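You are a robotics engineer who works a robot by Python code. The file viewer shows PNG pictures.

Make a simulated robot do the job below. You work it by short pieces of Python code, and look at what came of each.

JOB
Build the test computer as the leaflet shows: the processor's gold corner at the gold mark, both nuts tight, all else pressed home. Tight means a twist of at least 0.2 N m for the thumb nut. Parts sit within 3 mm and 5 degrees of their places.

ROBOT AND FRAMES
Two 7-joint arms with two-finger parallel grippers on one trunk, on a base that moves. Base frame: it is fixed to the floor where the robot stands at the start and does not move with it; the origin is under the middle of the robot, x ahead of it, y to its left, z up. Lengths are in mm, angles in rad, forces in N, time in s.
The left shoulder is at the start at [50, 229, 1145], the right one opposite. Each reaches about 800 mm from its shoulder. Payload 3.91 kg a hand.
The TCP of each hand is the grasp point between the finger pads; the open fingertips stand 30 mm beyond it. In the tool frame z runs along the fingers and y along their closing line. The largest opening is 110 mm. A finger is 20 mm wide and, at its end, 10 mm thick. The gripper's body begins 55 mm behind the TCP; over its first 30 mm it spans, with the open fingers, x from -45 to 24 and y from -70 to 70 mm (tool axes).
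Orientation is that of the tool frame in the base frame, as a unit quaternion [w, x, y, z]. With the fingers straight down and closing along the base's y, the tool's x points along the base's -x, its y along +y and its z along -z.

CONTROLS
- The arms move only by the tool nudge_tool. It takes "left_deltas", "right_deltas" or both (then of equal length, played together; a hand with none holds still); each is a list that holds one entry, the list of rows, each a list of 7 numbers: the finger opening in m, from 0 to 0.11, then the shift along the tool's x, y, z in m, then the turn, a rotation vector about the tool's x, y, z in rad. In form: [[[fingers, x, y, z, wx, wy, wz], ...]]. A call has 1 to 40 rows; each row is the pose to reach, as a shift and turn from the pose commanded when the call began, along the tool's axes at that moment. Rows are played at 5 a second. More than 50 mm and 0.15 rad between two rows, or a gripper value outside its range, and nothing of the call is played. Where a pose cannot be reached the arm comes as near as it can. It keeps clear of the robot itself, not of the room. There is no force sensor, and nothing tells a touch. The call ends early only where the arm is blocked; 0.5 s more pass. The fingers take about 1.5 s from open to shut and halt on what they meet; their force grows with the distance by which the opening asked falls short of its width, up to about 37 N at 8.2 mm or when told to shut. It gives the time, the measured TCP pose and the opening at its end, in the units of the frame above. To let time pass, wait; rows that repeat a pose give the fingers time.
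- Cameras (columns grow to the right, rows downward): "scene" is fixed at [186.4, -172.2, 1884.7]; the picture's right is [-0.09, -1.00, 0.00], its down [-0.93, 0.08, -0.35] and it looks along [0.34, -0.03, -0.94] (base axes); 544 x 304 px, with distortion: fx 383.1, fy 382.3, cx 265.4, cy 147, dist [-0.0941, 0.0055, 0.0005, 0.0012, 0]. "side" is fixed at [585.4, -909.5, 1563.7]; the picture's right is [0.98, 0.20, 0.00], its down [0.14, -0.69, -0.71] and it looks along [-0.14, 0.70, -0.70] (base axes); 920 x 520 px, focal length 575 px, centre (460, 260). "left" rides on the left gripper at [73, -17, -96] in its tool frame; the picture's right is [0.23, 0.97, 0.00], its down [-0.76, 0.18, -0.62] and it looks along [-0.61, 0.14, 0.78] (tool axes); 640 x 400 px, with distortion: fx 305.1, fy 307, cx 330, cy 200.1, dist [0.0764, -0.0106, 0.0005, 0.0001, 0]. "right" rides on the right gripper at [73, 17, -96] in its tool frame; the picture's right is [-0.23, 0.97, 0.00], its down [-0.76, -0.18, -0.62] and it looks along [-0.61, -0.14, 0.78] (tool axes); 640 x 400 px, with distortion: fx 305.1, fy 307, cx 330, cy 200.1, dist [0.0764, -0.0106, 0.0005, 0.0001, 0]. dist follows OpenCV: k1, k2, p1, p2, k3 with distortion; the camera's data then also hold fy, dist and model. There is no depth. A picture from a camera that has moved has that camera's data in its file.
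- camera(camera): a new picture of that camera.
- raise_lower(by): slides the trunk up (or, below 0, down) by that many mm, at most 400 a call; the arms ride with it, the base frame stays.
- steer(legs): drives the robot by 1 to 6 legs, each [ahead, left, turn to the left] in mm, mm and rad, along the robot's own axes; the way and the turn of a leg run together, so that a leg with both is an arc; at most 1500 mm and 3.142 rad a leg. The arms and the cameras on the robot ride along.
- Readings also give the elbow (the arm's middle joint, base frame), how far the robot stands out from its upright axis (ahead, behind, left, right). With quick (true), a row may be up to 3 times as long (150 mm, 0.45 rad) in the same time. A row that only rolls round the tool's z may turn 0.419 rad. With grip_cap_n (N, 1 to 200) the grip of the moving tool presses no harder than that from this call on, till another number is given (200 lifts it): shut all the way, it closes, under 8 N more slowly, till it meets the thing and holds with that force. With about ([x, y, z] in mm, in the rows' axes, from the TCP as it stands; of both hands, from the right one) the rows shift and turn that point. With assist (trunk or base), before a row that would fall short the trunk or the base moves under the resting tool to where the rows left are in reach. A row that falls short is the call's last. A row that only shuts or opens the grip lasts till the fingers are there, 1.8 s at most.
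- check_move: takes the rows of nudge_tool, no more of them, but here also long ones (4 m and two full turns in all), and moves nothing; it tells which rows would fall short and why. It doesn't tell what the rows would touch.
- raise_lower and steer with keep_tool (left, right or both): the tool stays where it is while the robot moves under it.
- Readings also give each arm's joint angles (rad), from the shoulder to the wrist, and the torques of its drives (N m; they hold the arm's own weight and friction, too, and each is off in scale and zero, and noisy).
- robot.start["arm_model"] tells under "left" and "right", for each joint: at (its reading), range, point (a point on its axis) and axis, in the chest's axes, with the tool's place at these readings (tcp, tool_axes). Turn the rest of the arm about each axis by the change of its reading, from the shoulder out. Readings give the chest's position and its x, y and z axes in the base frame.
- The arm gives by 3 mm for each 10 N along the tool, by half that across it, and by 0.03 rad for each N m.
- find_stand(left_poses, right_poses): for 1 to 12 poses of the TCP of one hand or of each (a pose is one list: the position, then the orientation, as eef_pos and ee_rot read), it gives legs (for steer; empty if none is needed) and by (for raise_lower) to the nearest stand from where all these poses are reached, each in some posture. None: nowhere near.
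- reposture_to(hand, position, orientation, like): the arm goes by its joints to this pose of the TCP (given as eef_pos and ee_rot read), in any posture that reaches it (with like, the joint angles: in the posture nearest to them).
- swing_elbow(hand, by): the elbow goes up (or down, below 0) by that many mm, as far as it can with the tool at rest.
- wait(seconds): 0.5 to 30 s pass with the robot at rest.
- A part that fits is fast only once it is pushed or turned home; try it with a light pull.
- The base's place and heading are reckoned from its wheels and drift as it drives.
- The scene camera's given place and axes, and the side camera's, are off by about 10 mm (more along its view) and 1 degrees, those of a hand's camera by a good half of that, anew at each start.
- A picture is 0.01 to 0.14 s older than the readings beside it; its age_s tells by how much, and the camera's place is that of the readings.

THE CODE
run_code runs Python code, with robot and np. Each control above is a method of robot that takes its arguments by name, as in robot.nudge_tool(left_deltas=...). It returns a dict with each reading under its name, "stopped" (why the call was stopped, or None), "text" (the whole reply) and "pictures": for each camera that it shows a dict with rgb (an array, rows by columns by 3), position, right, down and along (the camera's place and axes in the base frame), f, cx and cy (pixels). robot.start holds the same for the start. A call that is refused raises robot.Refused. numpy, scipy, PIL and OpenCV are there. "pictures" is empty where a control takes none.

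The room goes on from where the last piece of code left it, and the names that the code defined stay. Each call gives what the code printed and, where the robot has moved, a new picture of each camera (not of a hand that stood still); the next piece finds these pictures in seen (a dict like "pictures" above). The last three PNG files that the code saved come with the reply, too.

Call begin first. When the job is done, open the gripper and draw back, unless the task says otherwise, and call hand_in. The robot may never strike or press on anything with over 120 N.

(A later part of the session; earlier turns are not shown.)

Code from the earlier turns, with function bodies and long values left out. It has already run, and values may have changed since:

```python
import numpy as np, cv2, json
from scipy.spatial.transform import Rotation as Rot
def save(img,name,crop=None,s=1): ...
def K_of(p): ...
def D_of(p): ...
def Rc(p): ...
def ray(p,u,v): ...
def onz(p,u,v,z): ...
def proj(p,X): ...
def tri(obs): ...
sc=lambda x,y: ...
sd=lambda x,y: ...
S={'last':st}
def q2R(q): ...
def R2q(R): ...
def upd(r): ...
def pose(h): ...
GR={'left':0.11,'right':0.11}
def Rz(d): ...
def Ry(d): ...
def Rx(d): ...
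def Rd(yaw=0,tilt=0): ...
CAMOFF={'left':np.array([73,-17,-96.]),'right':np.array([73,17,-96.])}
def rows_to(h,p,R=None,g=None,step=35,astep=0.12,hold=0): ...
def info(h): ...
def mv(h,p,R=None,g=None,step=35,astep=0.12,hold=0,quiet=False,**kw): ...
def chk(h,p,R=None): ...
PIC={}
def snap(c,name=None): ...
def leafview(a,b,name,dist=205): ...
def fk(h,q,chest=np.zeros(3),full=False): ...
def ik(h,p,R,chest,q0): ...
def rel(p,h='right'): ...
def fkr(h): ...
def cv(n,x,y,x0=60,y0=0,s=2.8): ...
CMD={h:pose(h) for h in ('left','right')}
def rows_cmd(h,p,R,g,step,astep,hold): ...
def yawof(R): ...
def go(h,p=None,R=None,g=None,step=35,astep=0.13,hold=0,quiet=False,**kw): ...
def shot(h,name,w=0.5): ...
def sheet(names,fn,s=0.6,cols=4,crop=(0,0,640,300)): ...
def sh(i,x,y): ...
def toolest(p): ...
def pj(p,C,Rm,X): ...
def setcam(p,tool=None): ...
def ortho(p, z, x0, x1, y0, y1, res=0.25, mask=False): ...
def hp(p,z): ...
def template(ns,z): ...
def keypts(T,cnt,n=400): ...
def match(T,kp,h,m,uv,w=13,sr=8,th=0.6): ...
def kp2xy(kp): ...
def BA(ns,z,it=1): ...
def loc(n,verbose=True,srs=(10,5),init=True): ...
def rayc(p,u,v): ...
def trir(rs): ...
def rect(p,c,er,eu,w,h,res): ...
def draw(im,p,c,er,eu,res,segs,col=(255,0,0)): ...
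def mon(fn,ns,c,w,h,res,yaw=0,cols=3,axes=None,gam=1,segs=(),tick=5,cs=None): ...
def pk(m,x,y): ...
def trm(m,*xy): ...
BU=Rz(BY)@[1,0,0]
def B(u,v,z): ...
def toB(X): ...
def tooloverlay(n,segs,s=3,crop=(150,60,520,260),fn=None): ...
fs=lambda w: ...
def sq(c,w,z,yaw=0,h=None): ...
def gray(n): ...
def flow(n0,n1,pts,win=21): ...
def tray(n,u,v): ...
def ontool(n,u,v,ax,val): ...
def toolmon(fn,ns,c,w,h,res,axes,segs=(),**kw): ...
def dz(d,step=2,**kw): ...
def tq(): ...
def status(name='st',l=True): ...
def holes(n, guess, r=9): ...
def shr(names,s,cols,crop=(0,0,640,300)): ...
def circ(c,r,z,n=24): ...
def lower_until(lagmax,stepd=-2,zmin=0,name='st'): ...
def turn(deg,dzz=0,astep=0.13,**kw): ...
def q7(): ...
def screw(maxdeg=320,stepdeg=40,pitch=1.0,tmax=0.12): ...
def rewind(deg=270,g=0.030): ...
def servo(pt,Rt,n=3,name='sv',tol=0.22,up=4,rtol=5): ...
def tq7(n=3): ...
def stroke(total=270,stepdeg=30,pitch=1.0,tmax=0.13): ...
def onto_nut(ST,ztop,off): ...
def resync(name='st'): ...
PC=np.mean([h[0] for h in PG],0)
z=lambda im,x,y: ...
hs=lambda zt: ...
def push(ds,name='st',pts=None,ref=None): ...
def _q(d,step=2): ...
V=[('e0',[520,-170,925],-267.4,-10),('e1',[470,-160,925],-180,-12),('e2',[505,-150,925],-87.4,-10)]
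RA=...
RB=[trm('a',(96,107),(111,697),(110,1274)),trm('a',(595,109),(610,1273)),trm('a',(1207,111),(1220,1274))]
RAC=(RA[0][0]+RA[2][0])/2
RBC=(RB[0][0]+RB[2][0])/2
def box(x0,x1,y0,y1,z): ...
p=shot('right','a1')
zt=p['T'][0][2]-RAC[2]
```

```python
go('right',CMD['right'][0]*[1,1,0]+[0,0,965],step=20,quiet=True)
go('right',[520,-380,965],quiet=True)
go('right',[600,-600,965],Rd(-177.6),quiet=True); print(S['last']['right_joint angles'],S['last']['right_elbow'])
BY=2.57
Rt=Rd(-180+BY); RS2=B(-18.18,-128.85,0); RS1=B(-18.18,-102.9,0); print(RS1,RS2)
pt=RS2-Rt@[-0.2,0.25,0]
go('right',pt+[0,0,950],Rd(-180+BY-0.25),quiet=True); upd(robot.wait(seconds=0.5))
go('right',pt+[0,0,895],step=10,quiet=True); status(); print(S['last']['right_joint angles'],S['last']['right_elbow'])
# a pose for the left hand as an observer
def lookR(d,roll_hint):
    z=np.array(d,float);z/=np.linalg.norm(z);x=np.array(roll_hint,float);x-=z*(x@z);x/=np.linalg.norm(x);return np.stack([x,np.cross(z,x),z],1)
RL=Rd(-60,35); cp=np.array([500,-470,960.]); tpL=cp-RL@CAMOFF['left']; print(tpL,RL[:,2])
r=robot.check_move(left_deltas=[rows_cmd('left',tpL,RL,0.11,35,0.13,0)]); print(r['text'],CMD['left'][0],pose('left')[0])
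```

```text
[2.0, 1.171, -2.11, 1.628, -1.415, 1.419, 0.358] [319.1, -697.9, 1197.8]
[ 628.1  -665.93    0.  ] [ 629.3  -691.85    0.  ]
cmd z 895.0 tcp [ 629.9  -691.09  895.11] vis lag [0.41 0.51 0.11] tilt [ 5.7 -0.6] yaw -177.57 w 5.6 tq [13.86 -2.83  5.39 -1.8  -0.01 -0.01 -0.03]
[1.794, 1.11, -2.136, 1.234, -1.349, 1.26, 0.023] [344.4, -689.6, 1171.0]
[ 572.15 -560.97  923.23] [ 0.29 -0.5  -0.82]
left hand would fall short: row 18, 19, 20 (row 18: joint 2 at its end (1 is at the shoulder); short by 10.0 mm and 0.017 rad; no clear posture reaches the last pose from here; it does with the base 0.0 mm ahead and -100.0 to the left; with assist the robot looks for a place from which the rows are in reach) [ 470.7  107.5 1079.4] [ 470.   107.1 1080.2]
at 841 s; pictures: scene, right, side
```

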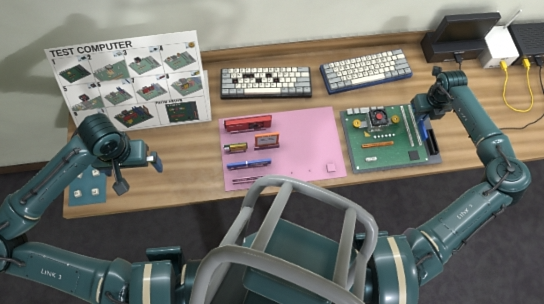

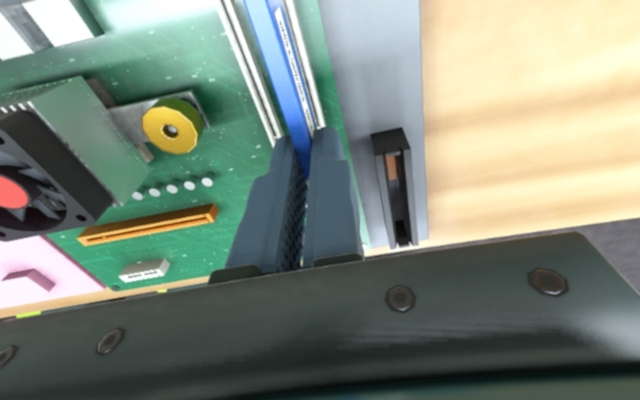

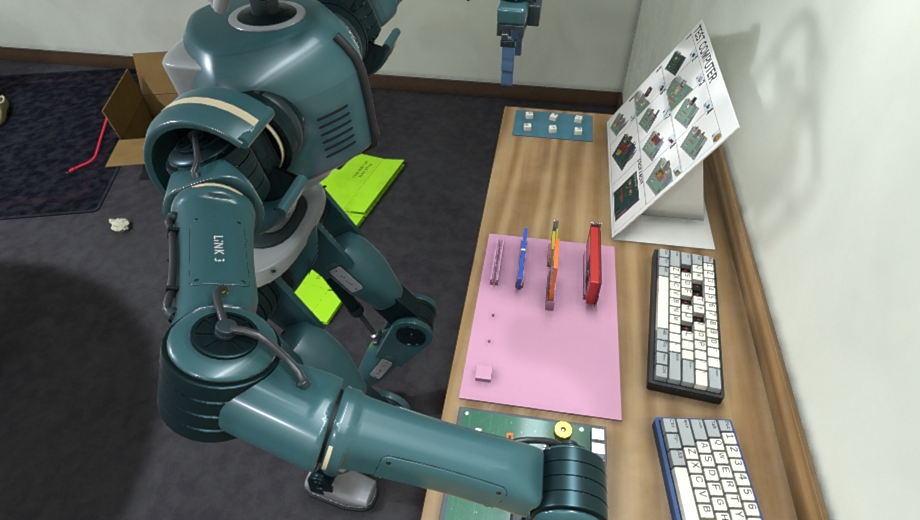

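```python
dz(-12,step=4)
servo(pt+[0,0,883],Rt,tol=0.2,rtol=3.5,n=4)
print('target',pt)
lower_until(1.8,-1.5,864)
save(PIC['st']['rgb'],'a.png',(200,0,420,200),5)
```

```text
servo err [-0.22 -0.19 -0.05] [0.3 4.3 2.3]
 servo err [-0.42 -0.3  -0.41] [-0.3 -5.   2.4]
 servo err [-0.42  0.05  0.44] [-0.5 -0.1 -2.7]
 servo err [ 0.5  -0.08 -0.12] [ 0.9 -0.4 -1.7]
 servo err [0.31 0.05 0.1 ] [-0.8  0.8 -2.7]
target [ 629.49 -691.59    0.  ]
cmd z 881.5 tcp [ 629.21 -691.64  881.92] vis lag [0.28 0.48 0.42] tilt [ 0.4 -0.2] yaw -177.31 w 5.6 tq [13.71 -3.42  5.34 -1.55 -0.01 -0.03 -0.01]
cmd z 880.0 tcp [ 629.2  -691.68  880.7 ] vis lag [0.27 0.44 0.7 ] tilt [1.  0.5] yaw -177.27 w 5.6 tq [13.96 -3.21  5.44 -1.74 -0.02 -0.05 -0.03]
cmd z 878.5 tcp [ 629.58 -691.78  878.73] vis lag [0.65 0.34 0.23] tilt [0.6 0.5] yaw -177.28 w 5.6 tq [13.82 -2.58  5.6  -1.94 -0.02 -0.03  0.03]
cmd z 877.0 tcp [ 629.54 -691.85  877.06] vis lag [0.61 0.27 0.06] tilt [0.3 0.3] yaw -177.27 w 5.6 tq [13.49 -3.2   5.23 -1.68 -0.03 -0.03 -0.01]
cmd z 875.5 tcp [ 629.62 -691.91  876.18] vis lag [0.69 0.21 0.68] tilt [ 0.4 -0.8] yaw -177.31 w 5.6 tq [13.71 -2.89  5.39 -1.6  -0.01 -0.02 -0.05]
cmd z 874.0 tcp [ 629.53 -691.87  874.44] vis lag [0.6  0.25 0.44] tilt [1.  0.7] yaw -177.35 w 5.6 tq [13.55 -2.4   5.55 -1.61 -0.11 -0.05 -0.04]
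cmd z 872.5 tcp [ 629.49 -691.81  872.67] vis lag [0.56 0.31 0.17] tilt [-0.2  0.7] yaw -177.31 w 5.6 tq [13.58 -2.96  5.38 -1.88 -0.1  -0.06 -0.05]
cmd z 871.0 tcp [ 629.56 -691.67  872.11] vis lag [0.64 0.46 1.11] tilt [ 0.7 -0.1] yaw -177.30 w 5.6 tq [12.31 -1.79  4.84 -1.4   0.06 -0.01 -0.03]
cmd z 869.5 tcp [ 629.63 -691.73  872.27] vis lag [0.7  0.4  2.77] tilt [ 1.1 -0.6] yaw -177.30 w 5.6 tq [11.59 -2.63  4.22 -1.2   0.06 -0.1  -0.03]
at 860 s; pictures: scene, right, side, a.png
```

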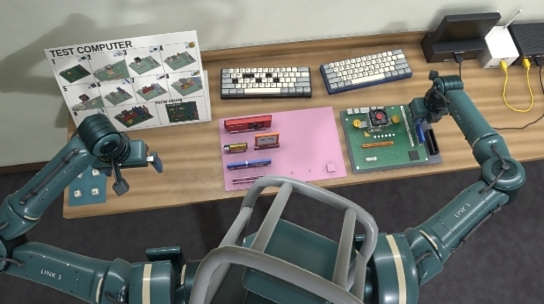

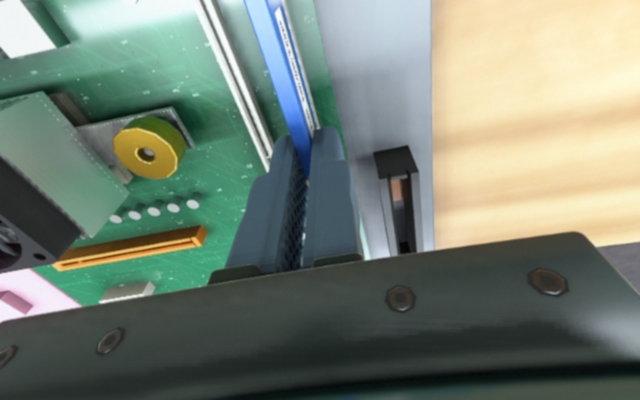

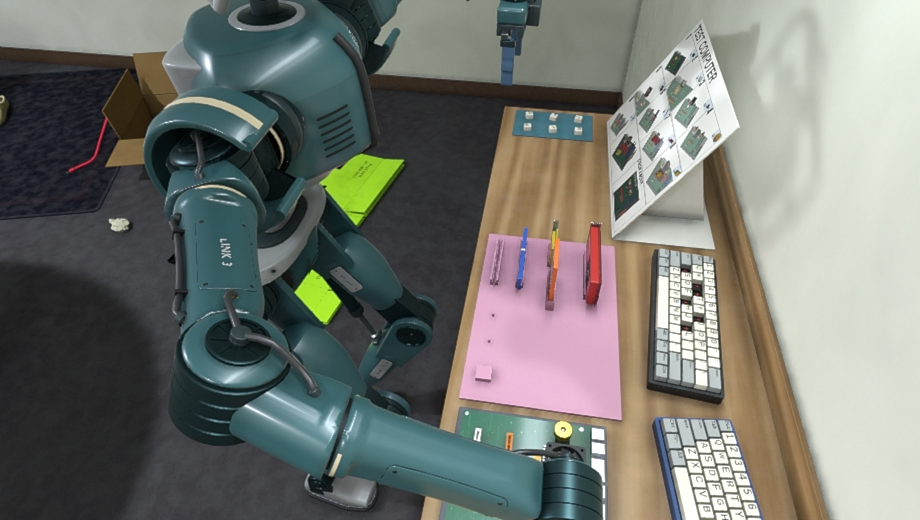

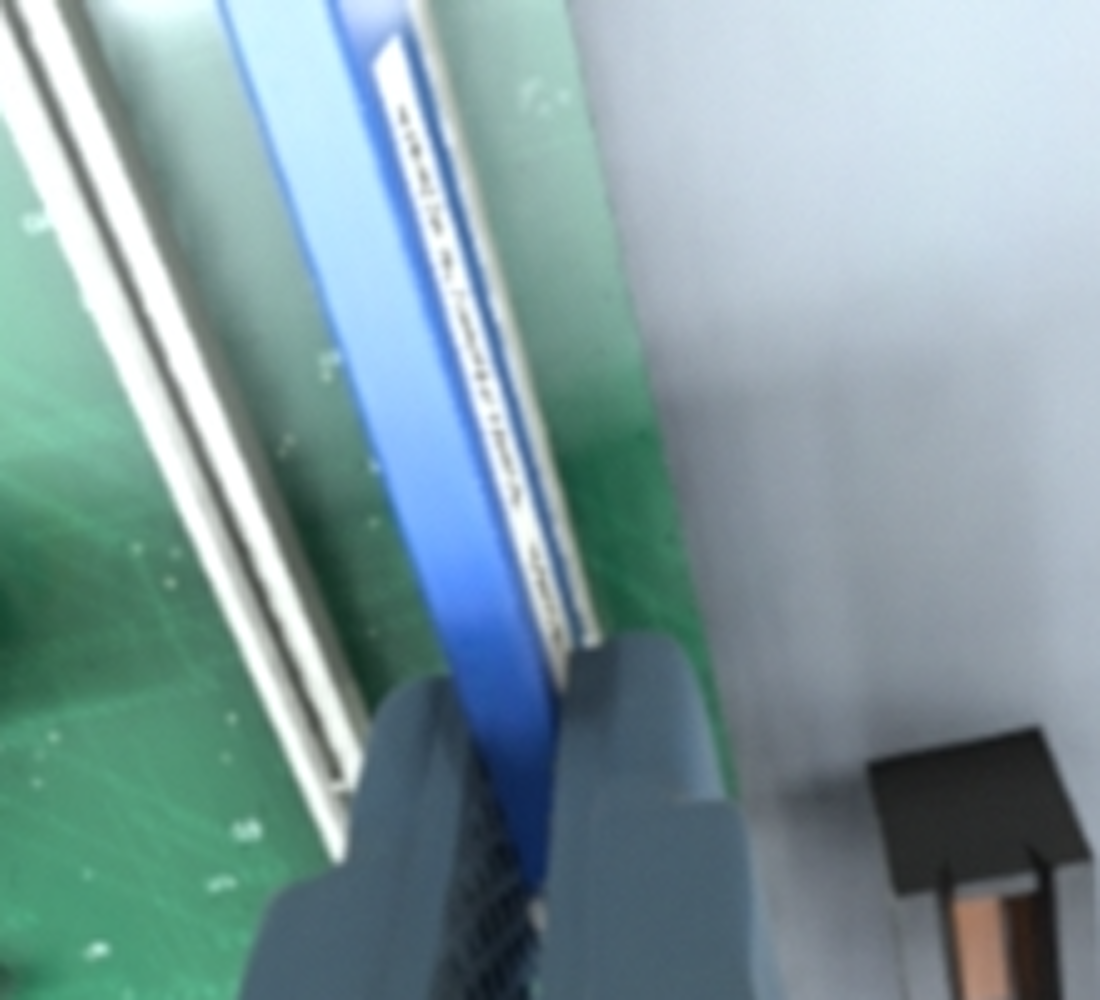

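```python
PIC['ref']=PIC['st']
def flow(n0,n1,pts,win=15):
    a=np.array(pts,np.float32).reshape(-1,1,2)
    b,st_,_=cv2.calcOpticalFlowPyrLK(gray(n0),gray(n1),a,None,winSize=(win,win),maxLevel=0); return (b-a)[:,0].astype(float)
rp=[(277,12),(290,60)]
push([-2,-2,-2],pts=rp,ref='ref')
```

```text
cmd z 867.5 tcp [ 629.58 -691.71  872.13] vis lag [0.65 0.42 4.63] tilt [ 1.1 -0.2] yaw -177.30 w 5.6 tq [ 9.68 -2.46  3.61 -0.42  0.13 -0.39  0.  ]
   in-hand shift px [[0.0, -0.0], [-0.0, -0.1]]
cmd z 865.5 tcp [ 629.56 -691.71  872.24] vis lag [0.63 0.42 6.74] tilt [ 1.7 -1.3] yaw -177.34 w 5.6 tq [ 8.28 -2.95  2.93 -0.05  0.18 -0.63  0.  ]
   in-hand shift px [[0.0, 0.1], [-0.0, 0.0]]
cmd z 863.5 tcp [ 629.47 -691.72  872.16] vis lag [0.55 0.41 8.66] tilt [ 2.7 -0.9] yaw -177.37 w 5.6 tq [ 6.87 -3.25  2.06  0.28  0.29 -0.89 -0.01]
   in-hand shift px [[-0.0, -0.0], [-0.0, 0.0]]
at 862 s; pictures: scene, side
```

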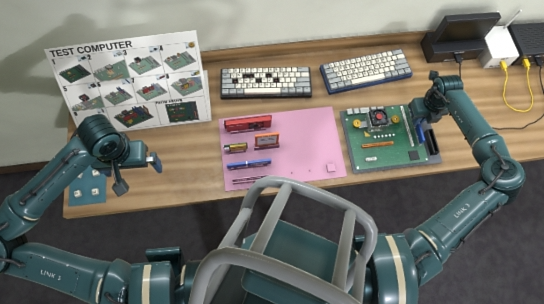

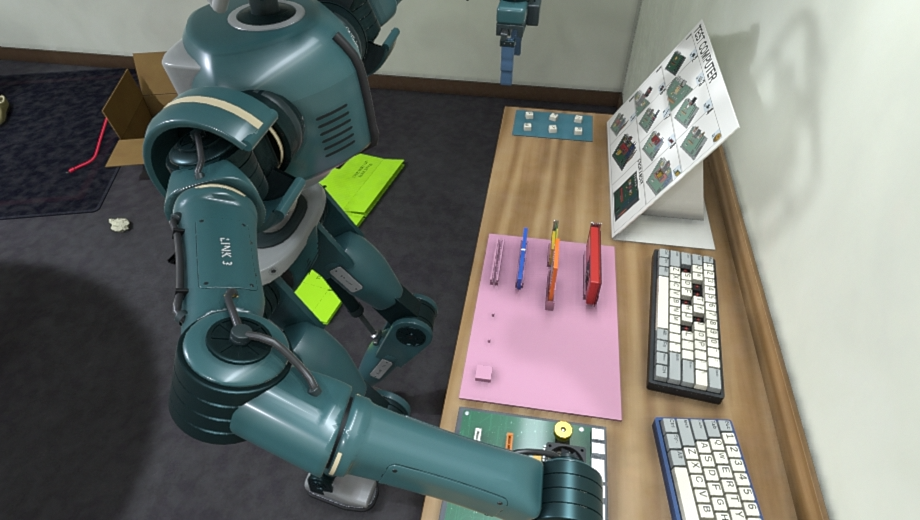

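```python
push([8.3,1.5,1.0],pts=rp,ref='ref')
```

```text
cmd z 871.8 tcp [ 629.61 -691.75  872.22] vis lag [0.68 0.38 0.42] tilt [ 0.9 -0.1] yaw -177.31 w 5.6 tq [13.15 -3.    5.19 -2.45 -0.06  0.07 -0.03]
   in-hand shift px [[-0.0, 0.1], [-0.0, -0.0]]
cmd z 873.3 tcp [ 629.62 -691.71  872.17] vis lag [ 0.69  0.41 -1.13] tilt [0.2 0.3] yaw -177.31 w 5.6 tq [14.29 -2.8   5.74 -2.68 -0.15  0.05 -0.05]
   in-hand shift px [[-0.0, 0.0], [0.0, 0.0]]
cmd z 874.3 tcp [ 629.61 -691.76  872.24] vis lag [ 0.69  0.37 -2.06] tilt [0.4 0.5] yaw -177.33 w 5.6 tq [15.93 -2.96  6.62 -3.12 -0.23 -0.03 -0.04]
   in-hand shift px [[-0.0, 0.0], [-0.0, -0.0]]
at 866 s; pictures: scene, side
```

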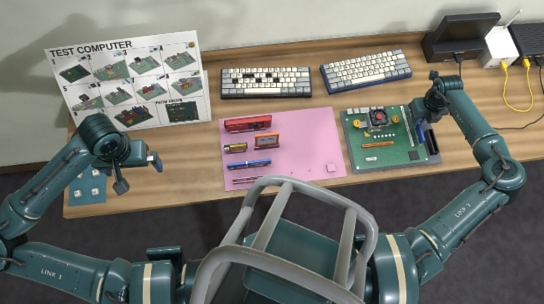

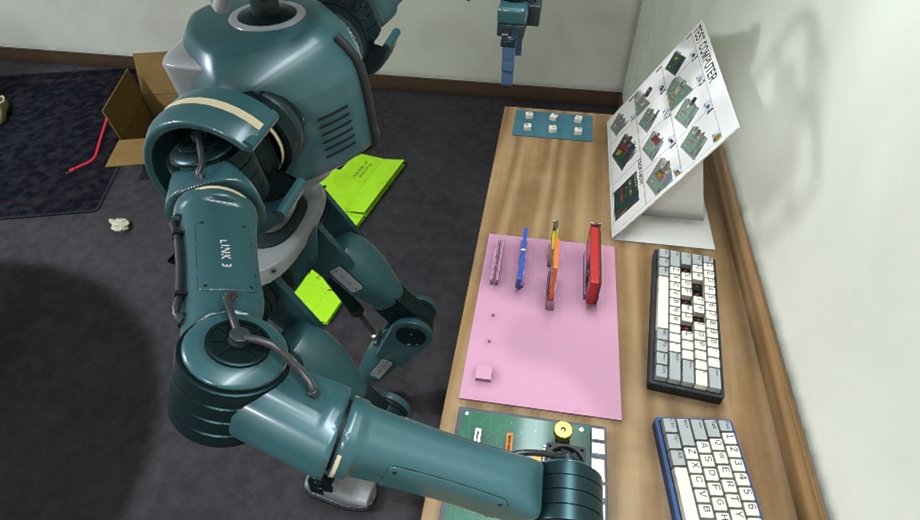

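```python
_q(-5); _q(2.5); go('right',g=0.016,quiet=True); dz(60,step=10)
go('right',[640,-735,935],Rd(-267,15),g=0.11,quiet=True)
go('right',[660,-735,890],Rd(-267,35),step=15,quiet=True); shot('right','w0'); loc('w0')
mon('a.png',['w0'],B(-18.2,-132.3,842),150,50,0.1,axes=(BU,[0,0,1]),cols=1)
```

```text
r t873 cmd [ 660. -735.  890.] yaw 93.0 err [-10.1   2.7  24. ] fk [-10.6   1.1  22.6] rot(mrad) [-184.  -12.    3.] w 109.9 stop None
w0 few matches 4
at 874 s; pictures: scene, right, side, a.png
```

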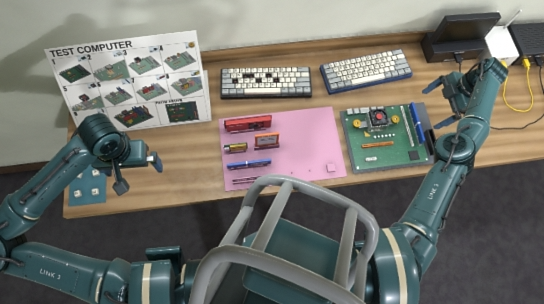

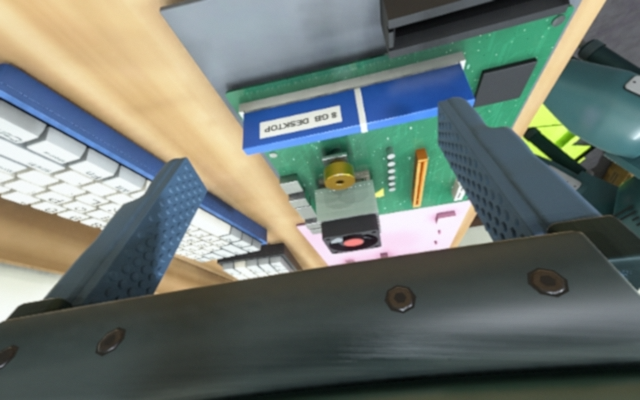

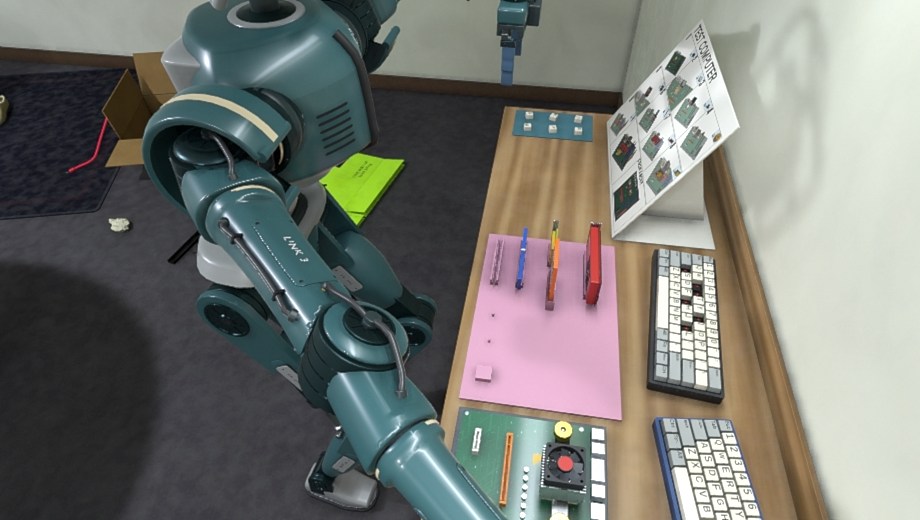

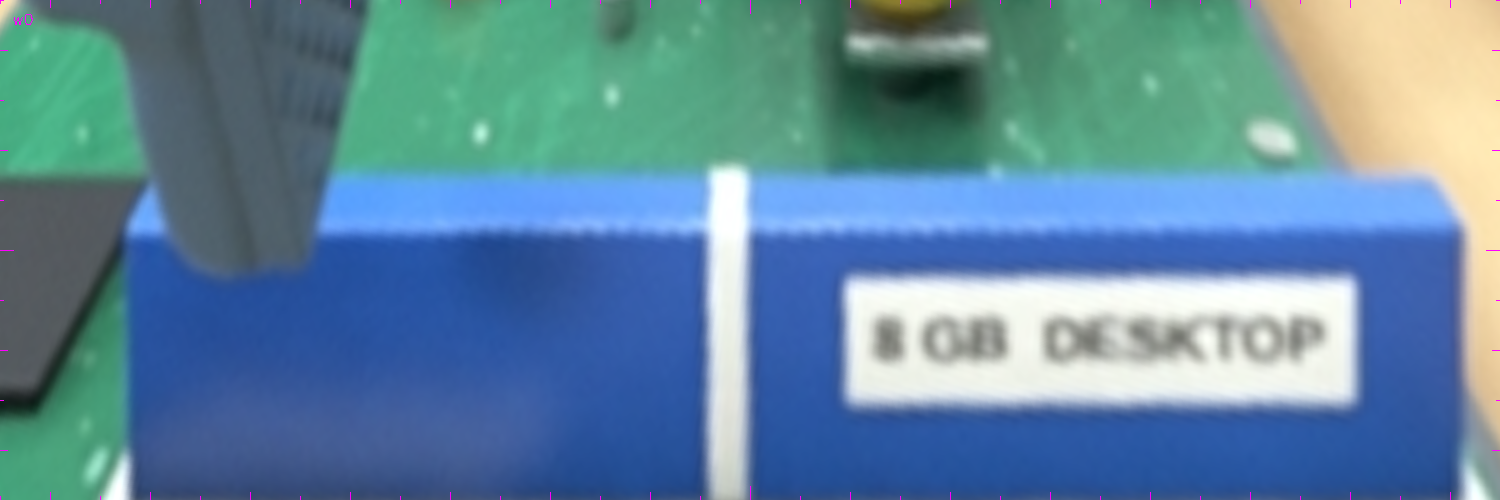

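```python
p=PIC['w0']; p['cmd']=(p['tp'],p['tR']); loc('w0',srs=(16,8,5))
mon('a.png',['w0'],B(-18.2,-132.3,842),150,50,0.1,axes=(BU,[0,0,1]),cols=1,segs=[[B(-90,-132.3,z),B(-86,-132.3,z)] for z in (822.2,829.1,858.3)])
CMD['right']=pose('right')
go('right',[635,-715,935],Rd(-267,12),step=15)
go('right',[620,-660,960],Rd(-200,0))
status()
```

```text
w0 n 42 res 0.12 tcp [ 650.02 -732.21  914.  ] -cmd [-0.08  0.29  0.1 ] rot [-1.  -0.  -1.4]
r t875 cmd [ 635. -715.  935.] yaw 93.0 err [-0.4 -0.6  0.1] fk [-0.1 -1.2  0.2] rot(mrad) [-5. -3.  4.] w 109.9 stop None
r t877 cmd [ 620. -660.  960.] yaw 160.0 err [ 0.6 -0.4 -0.7] fk [ 1.2 -1.8 -1. ] rot(mrad) [-1. -4.  3.] w 109.9 stop None
cmd z 960.0 tcp [ 619.23 -661.27  959.46] vis lag [-0.77 -1.27 -0.54] tilt [-0.1 -1. ] yaw 159.98 w 109.9 tq [12.09 -6.13  5.99 -1.58  0.   -0.06  0.  ]
at 878 s; pictures: scene, right, side, a.png
```

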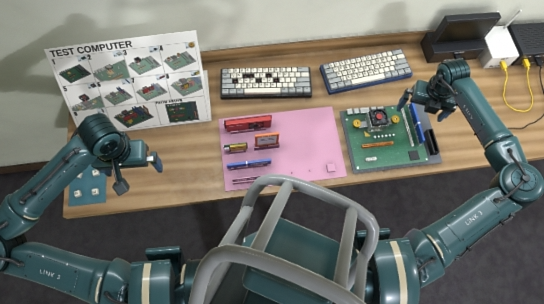

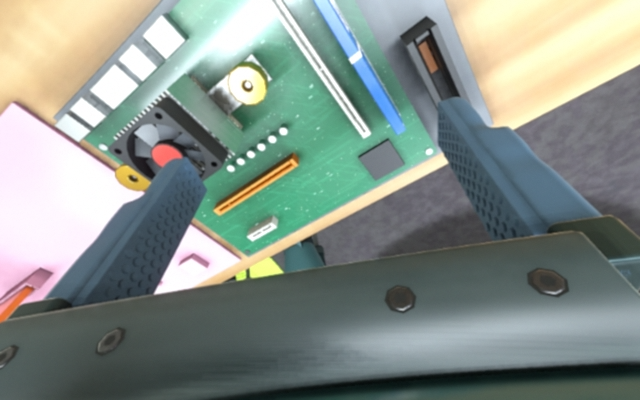

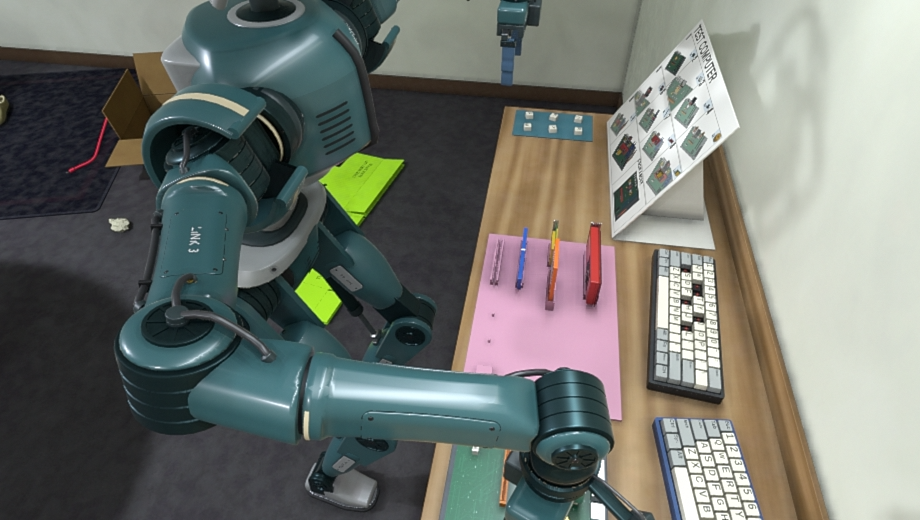

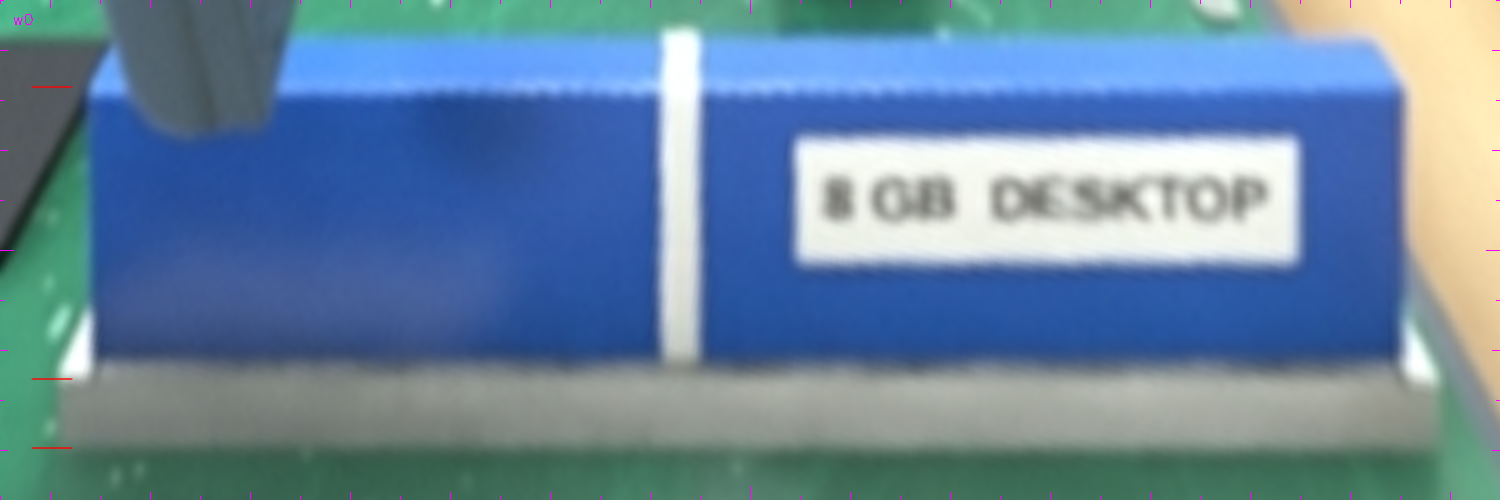

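```python
CMD['right']=(CMD['right'][0]+[-0.4,-0.8,-0.4],CMD['right'][1])
go('right',[540,-400,975],Rd(-180),g=0.022,quiet=True)
go('right',RBC*[1,1,0]+[0,0,975],Rd(-200),quiet=True)
go('right',RBC*[1,1,0]+[0,0,975],Rd(-267.6),quiet=True)
go('right',RBC*[1,1,0]+[0,0,882],step=15); p=shot('right','a0'); setcam(p); print(S['last']['right_joint angles'])
zt=p['T'][0][2]-RAC[2]; print(zt)
toolmon('a.png',['a0'],[-5,0,zt],140,40,0.1,([-1,0,0],[0,1,0]),segs=[box(-65.7,65.7,-3.5,3.5,zt),box(-8.8,-4.8,-3.5,3.5,zt)],cols=1)
```

```text
r t886 cmd [ 541.4 -161.2  882. ] yaw 92.4 err [ 1.4 -0.2 -0.3] fk [ 1.6  0.  -0.2] rot(mrad) [1. 1. 3.] w 22.2 stop None
[1.824, 0.052, -2.121, 1.644, -1.319, 1.031, 2.981]
38.310634489288304
at 887 s; pictures: scene, right, side, a.png
```

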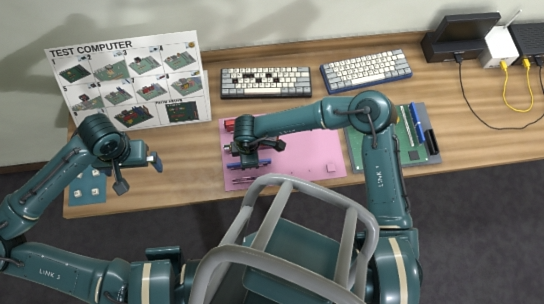

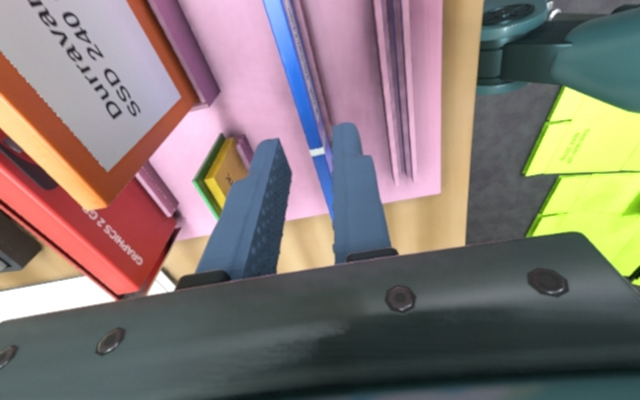

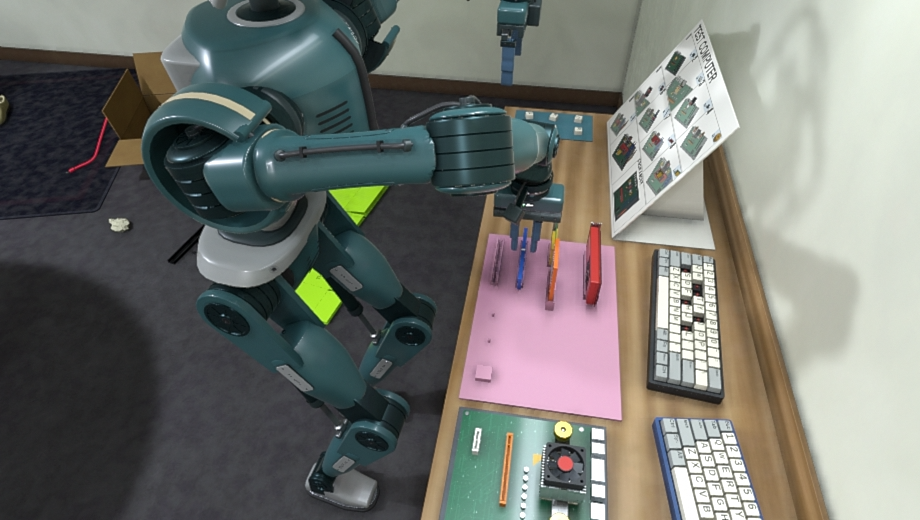

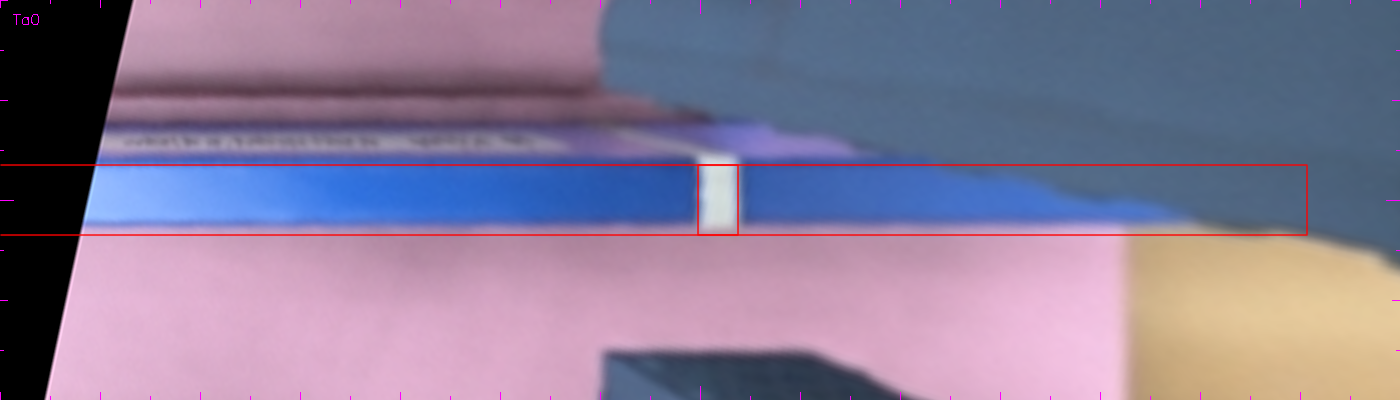

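```python
def ck(p,R=None,h='right'):
    r=robot.check_move(**{h+'_deltas':[rows_cmd(h,p,CMD[h][1] if R is None else R,GR[h],10,0.13,0)]}); print(r['text']); return r['text'].startswith('every')
tp=CMD['right'][0]+[-0.6,0,-23.5]
assert ck(tp)
go('right',tp,step=6); p=shot('right','a1'); setcam(p); print(p['T'][0],tq(),S['last']['right_joint angles'])
go('right',g=0.0,grip_cap_n=200); shot('right','a2'); assert 3<S['last']['right_gripper_width']<9
for d in (4,6,20): _q(d,step=3); print(pose('right')[0],tq())
shot('right','a3')
zt=p['T'][0][2]-RAC[2]; print(zt)
toolmon('a.png',['a1','a2','a3'],[10,0,zt],110,30,0.08,([-1,0,0],[0,1,0]),segs=[box(-65.7,65.7,-3.5,3.5,zt),box(-8.8,-4.8,-3.5,3.5,zt)],cols=1)
```

```text
every row is in reach
r t888 cmd [ 540.8 -161.2  858.5] yaw 92.4 err [ 0.5 -1.8  0.4] fk [ 1.1 -0.4 -0.6] rot(mrad) [-0.  3.  3.] w 22.2 stop None
[ 541.   -161.87  858.47] [15.91  1.05  4.94 -1.73  0.02  0.06 -0.02] [1.78, 0.035, -2.152, 1.623, -1.354, 0.997, 2.991]
r t889 cmd [ 540.8 -161.2  858.5] yaw 92.4 err [ 0.7 -1.7  0.7] fk [ 1.6 -0.4  0.1] rot(mrad) [1. 1. 3.] w 5.9 stop None
[ 540.5 -159.9  863.6] [15.79  1.28  5.35 -1.78  0.06  0.08 -0.05]
[ 540.9 -161.2  870. ] [15.26  0.9   5.57 -1.93  0.09  0.1   0.  ]
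[ 541.8 -161.6  889.7] [15.91  2.27  5.4  -1.43  0.06  0.11 -0.07]
14.716498445003936
at 893 s; pictures: scene, right, side, a.png
```

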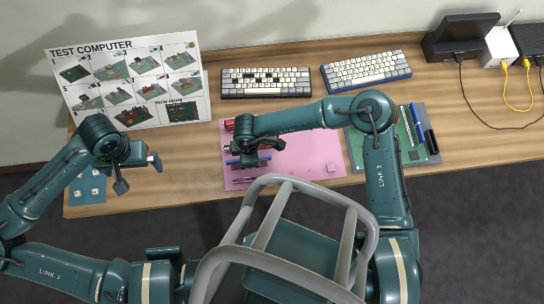

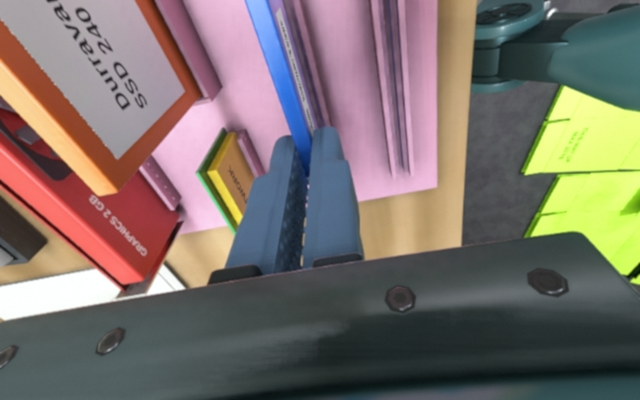

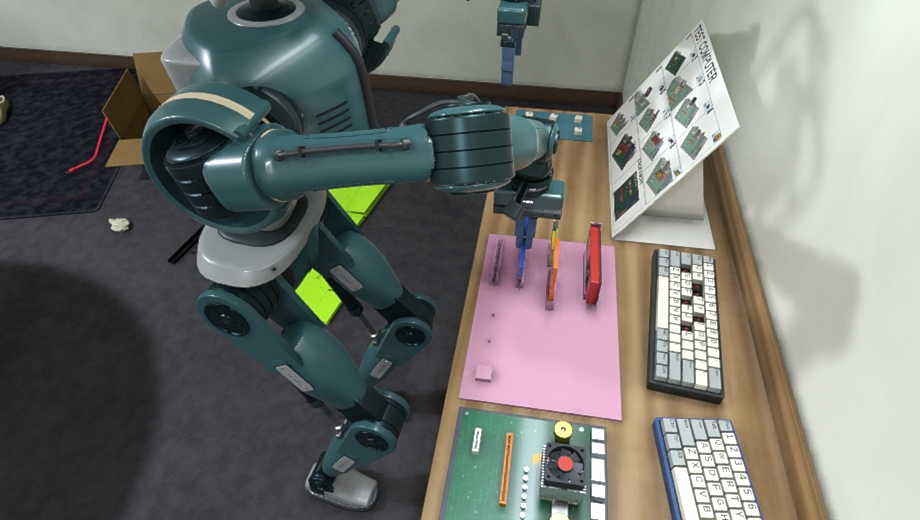

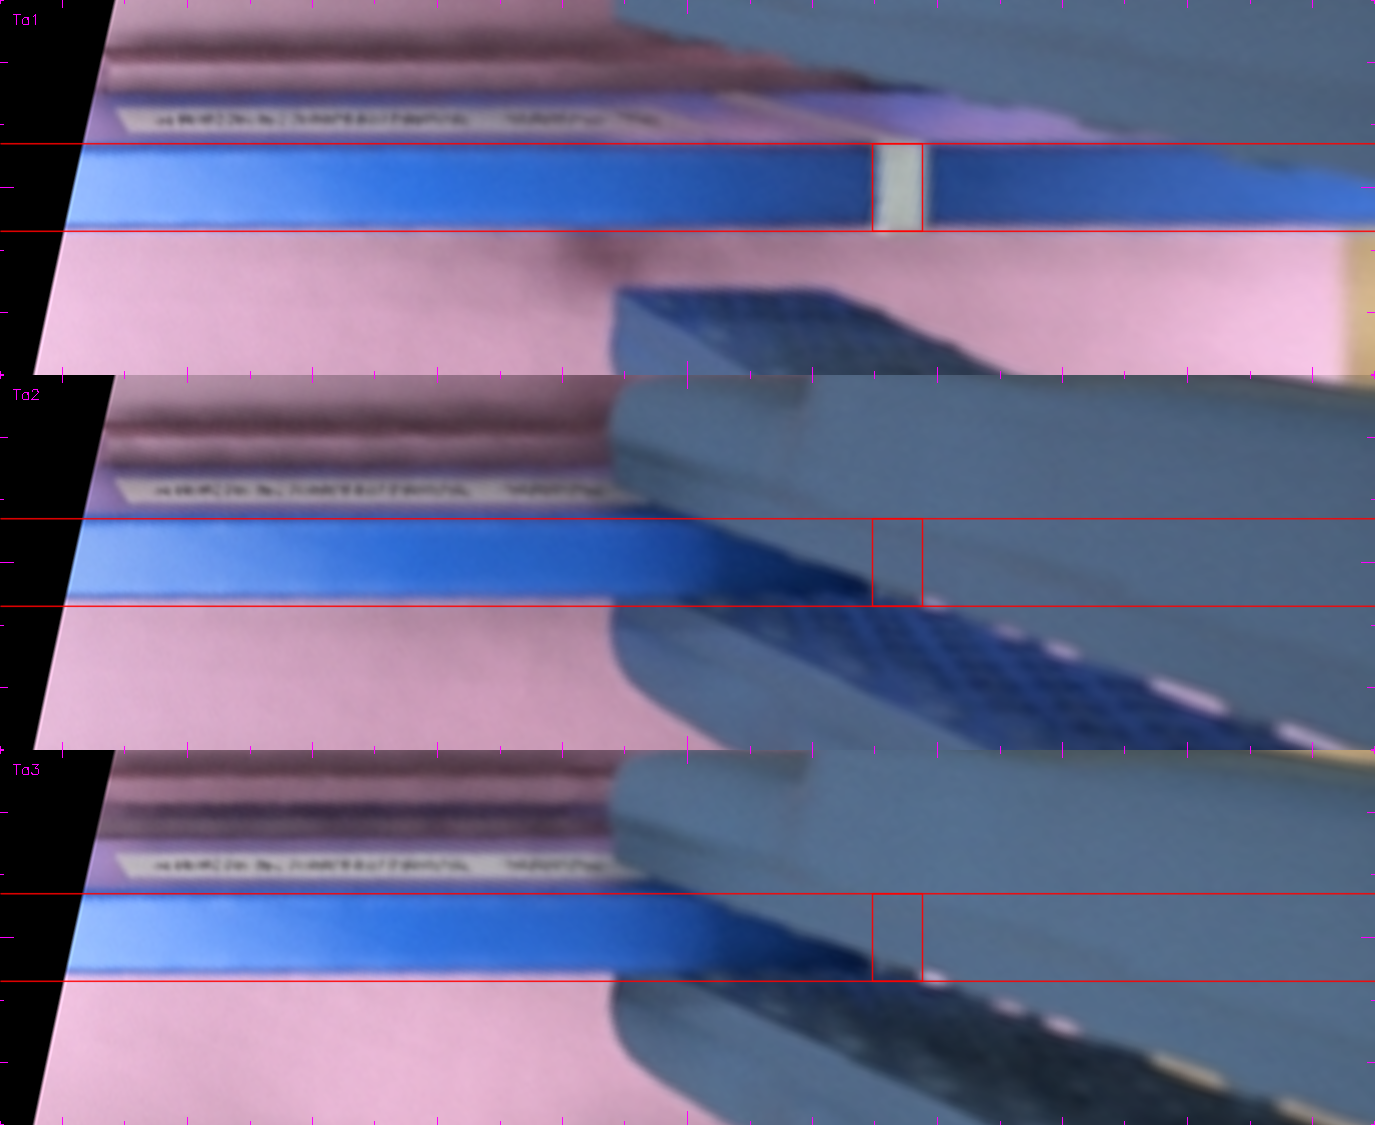

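```python
go('right',CMD['right'][0]*[1,1,0]+[0,0,1000],step=20,quiet=True)
go('right',[510,-290,1000],Rd(-180),quiet=True)
CMD['left']=pose('left')
RL=Rd(-90,67); cp=np.array([500,-65,965.]); tpL=cp-RL@CAMOFF['left']; print(tpL)
if ck(tpL,RL,'left'):
    go('left',tpL,RL); p=shot('left','l0'); save(p['rgb'][::-1,::-1].copy(),'a.png',(150,170,500,400),4)
```

```text
[ 517.   -181.89  994.69]
every row is in reach
l t901 cmd [ 517.  -181.9  994.7] yaw -90.0 err [ 0.1 -1.5  0.2] fk [-0.1 -0.2  0.2] rot(mrad) [-6. -5.  2.] w 110.1 stop None
at 902 s; pictures: scene, right, left, side, a.png
```

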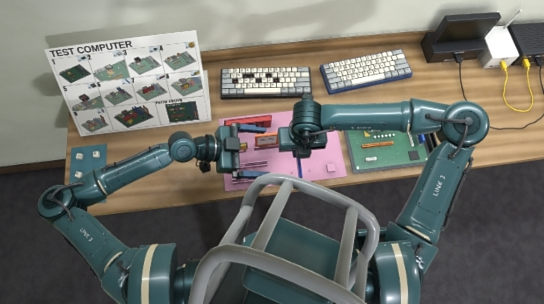

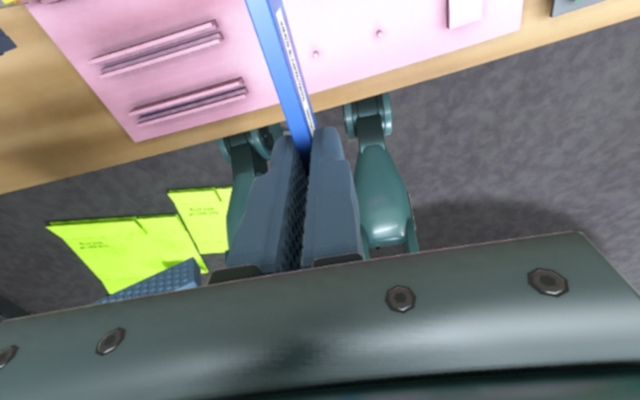

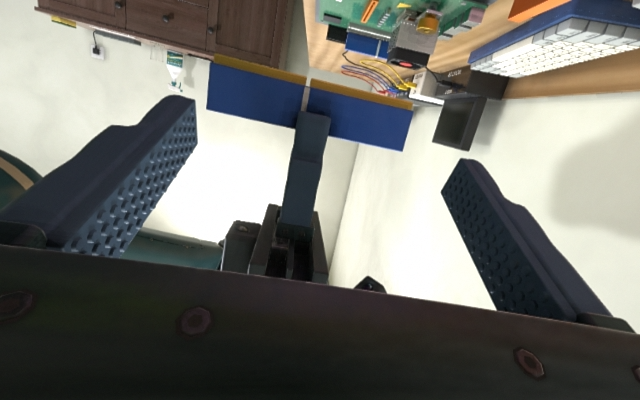

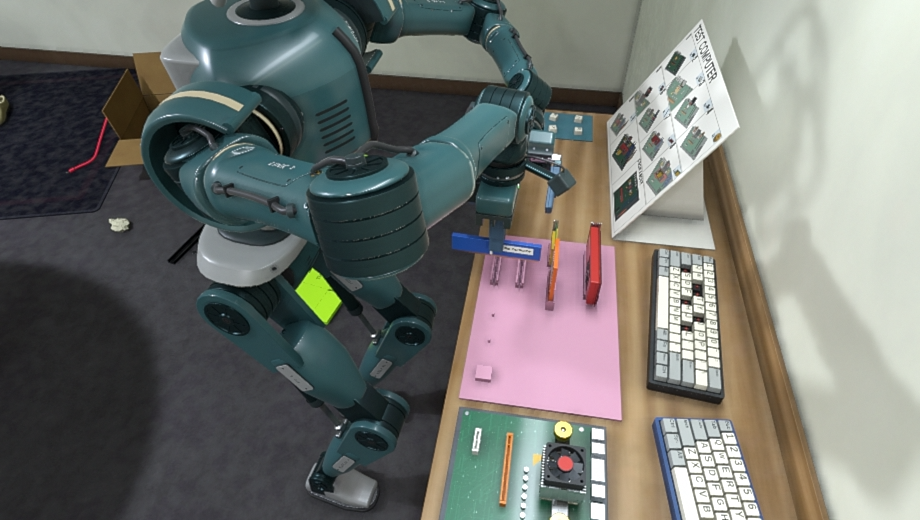

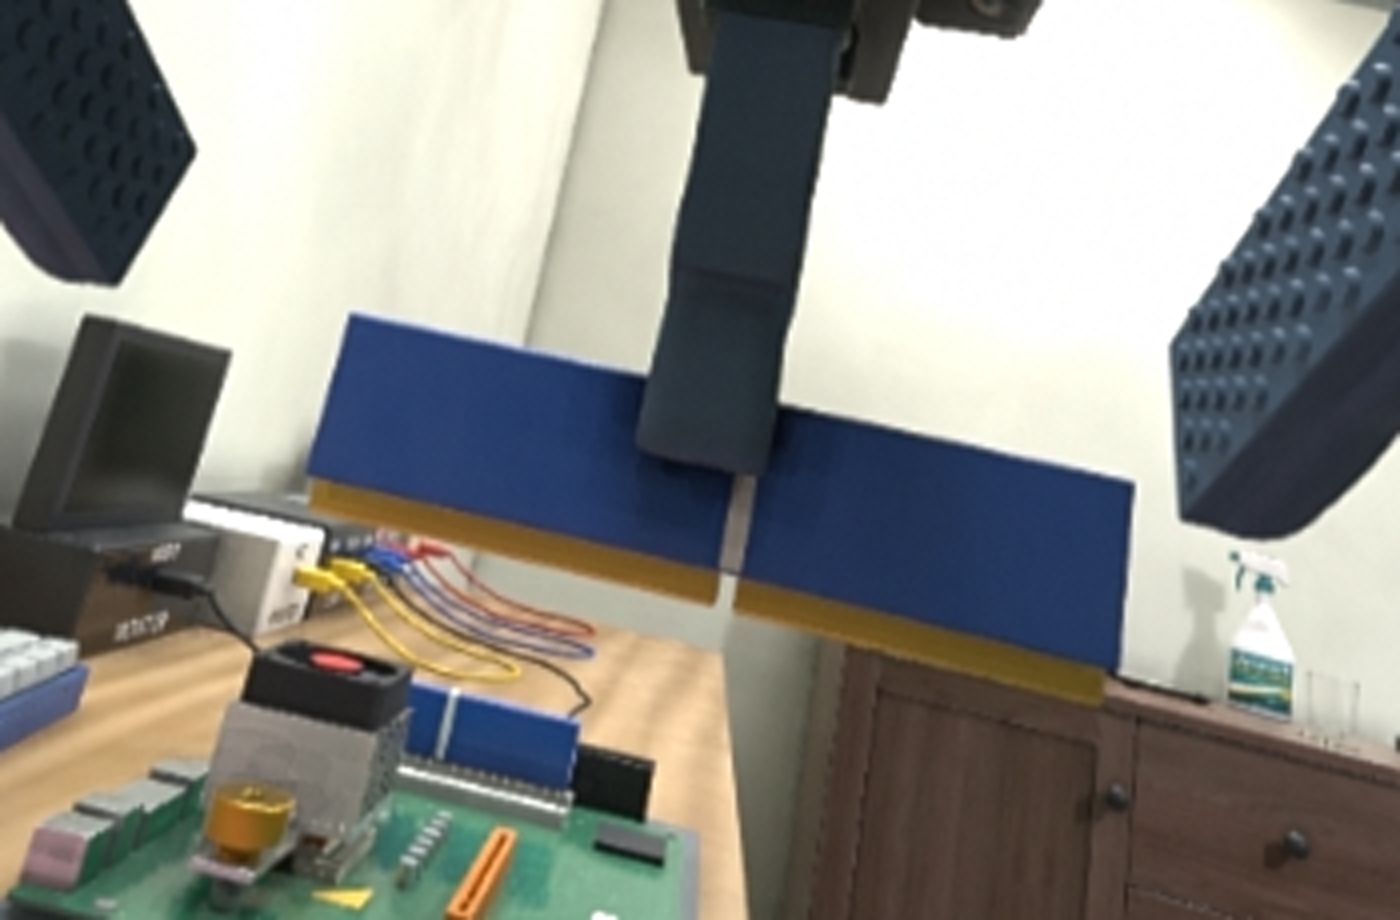

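```python
def nomcam(p): p['C']=np.array(p['position']); p['Rm']=Rot.from_matrix(Rc(p)).as_matrix()
nomcam(PIC['l0'])
a,b=pose('right')
mon('a.png',['l0'],a+[0,3,-28],160,60,0.1,axes=([-1,0,0],[0,0,1]),cols=1,gam=0.7)
```

```text
at 902 s; pictures: a.png
```

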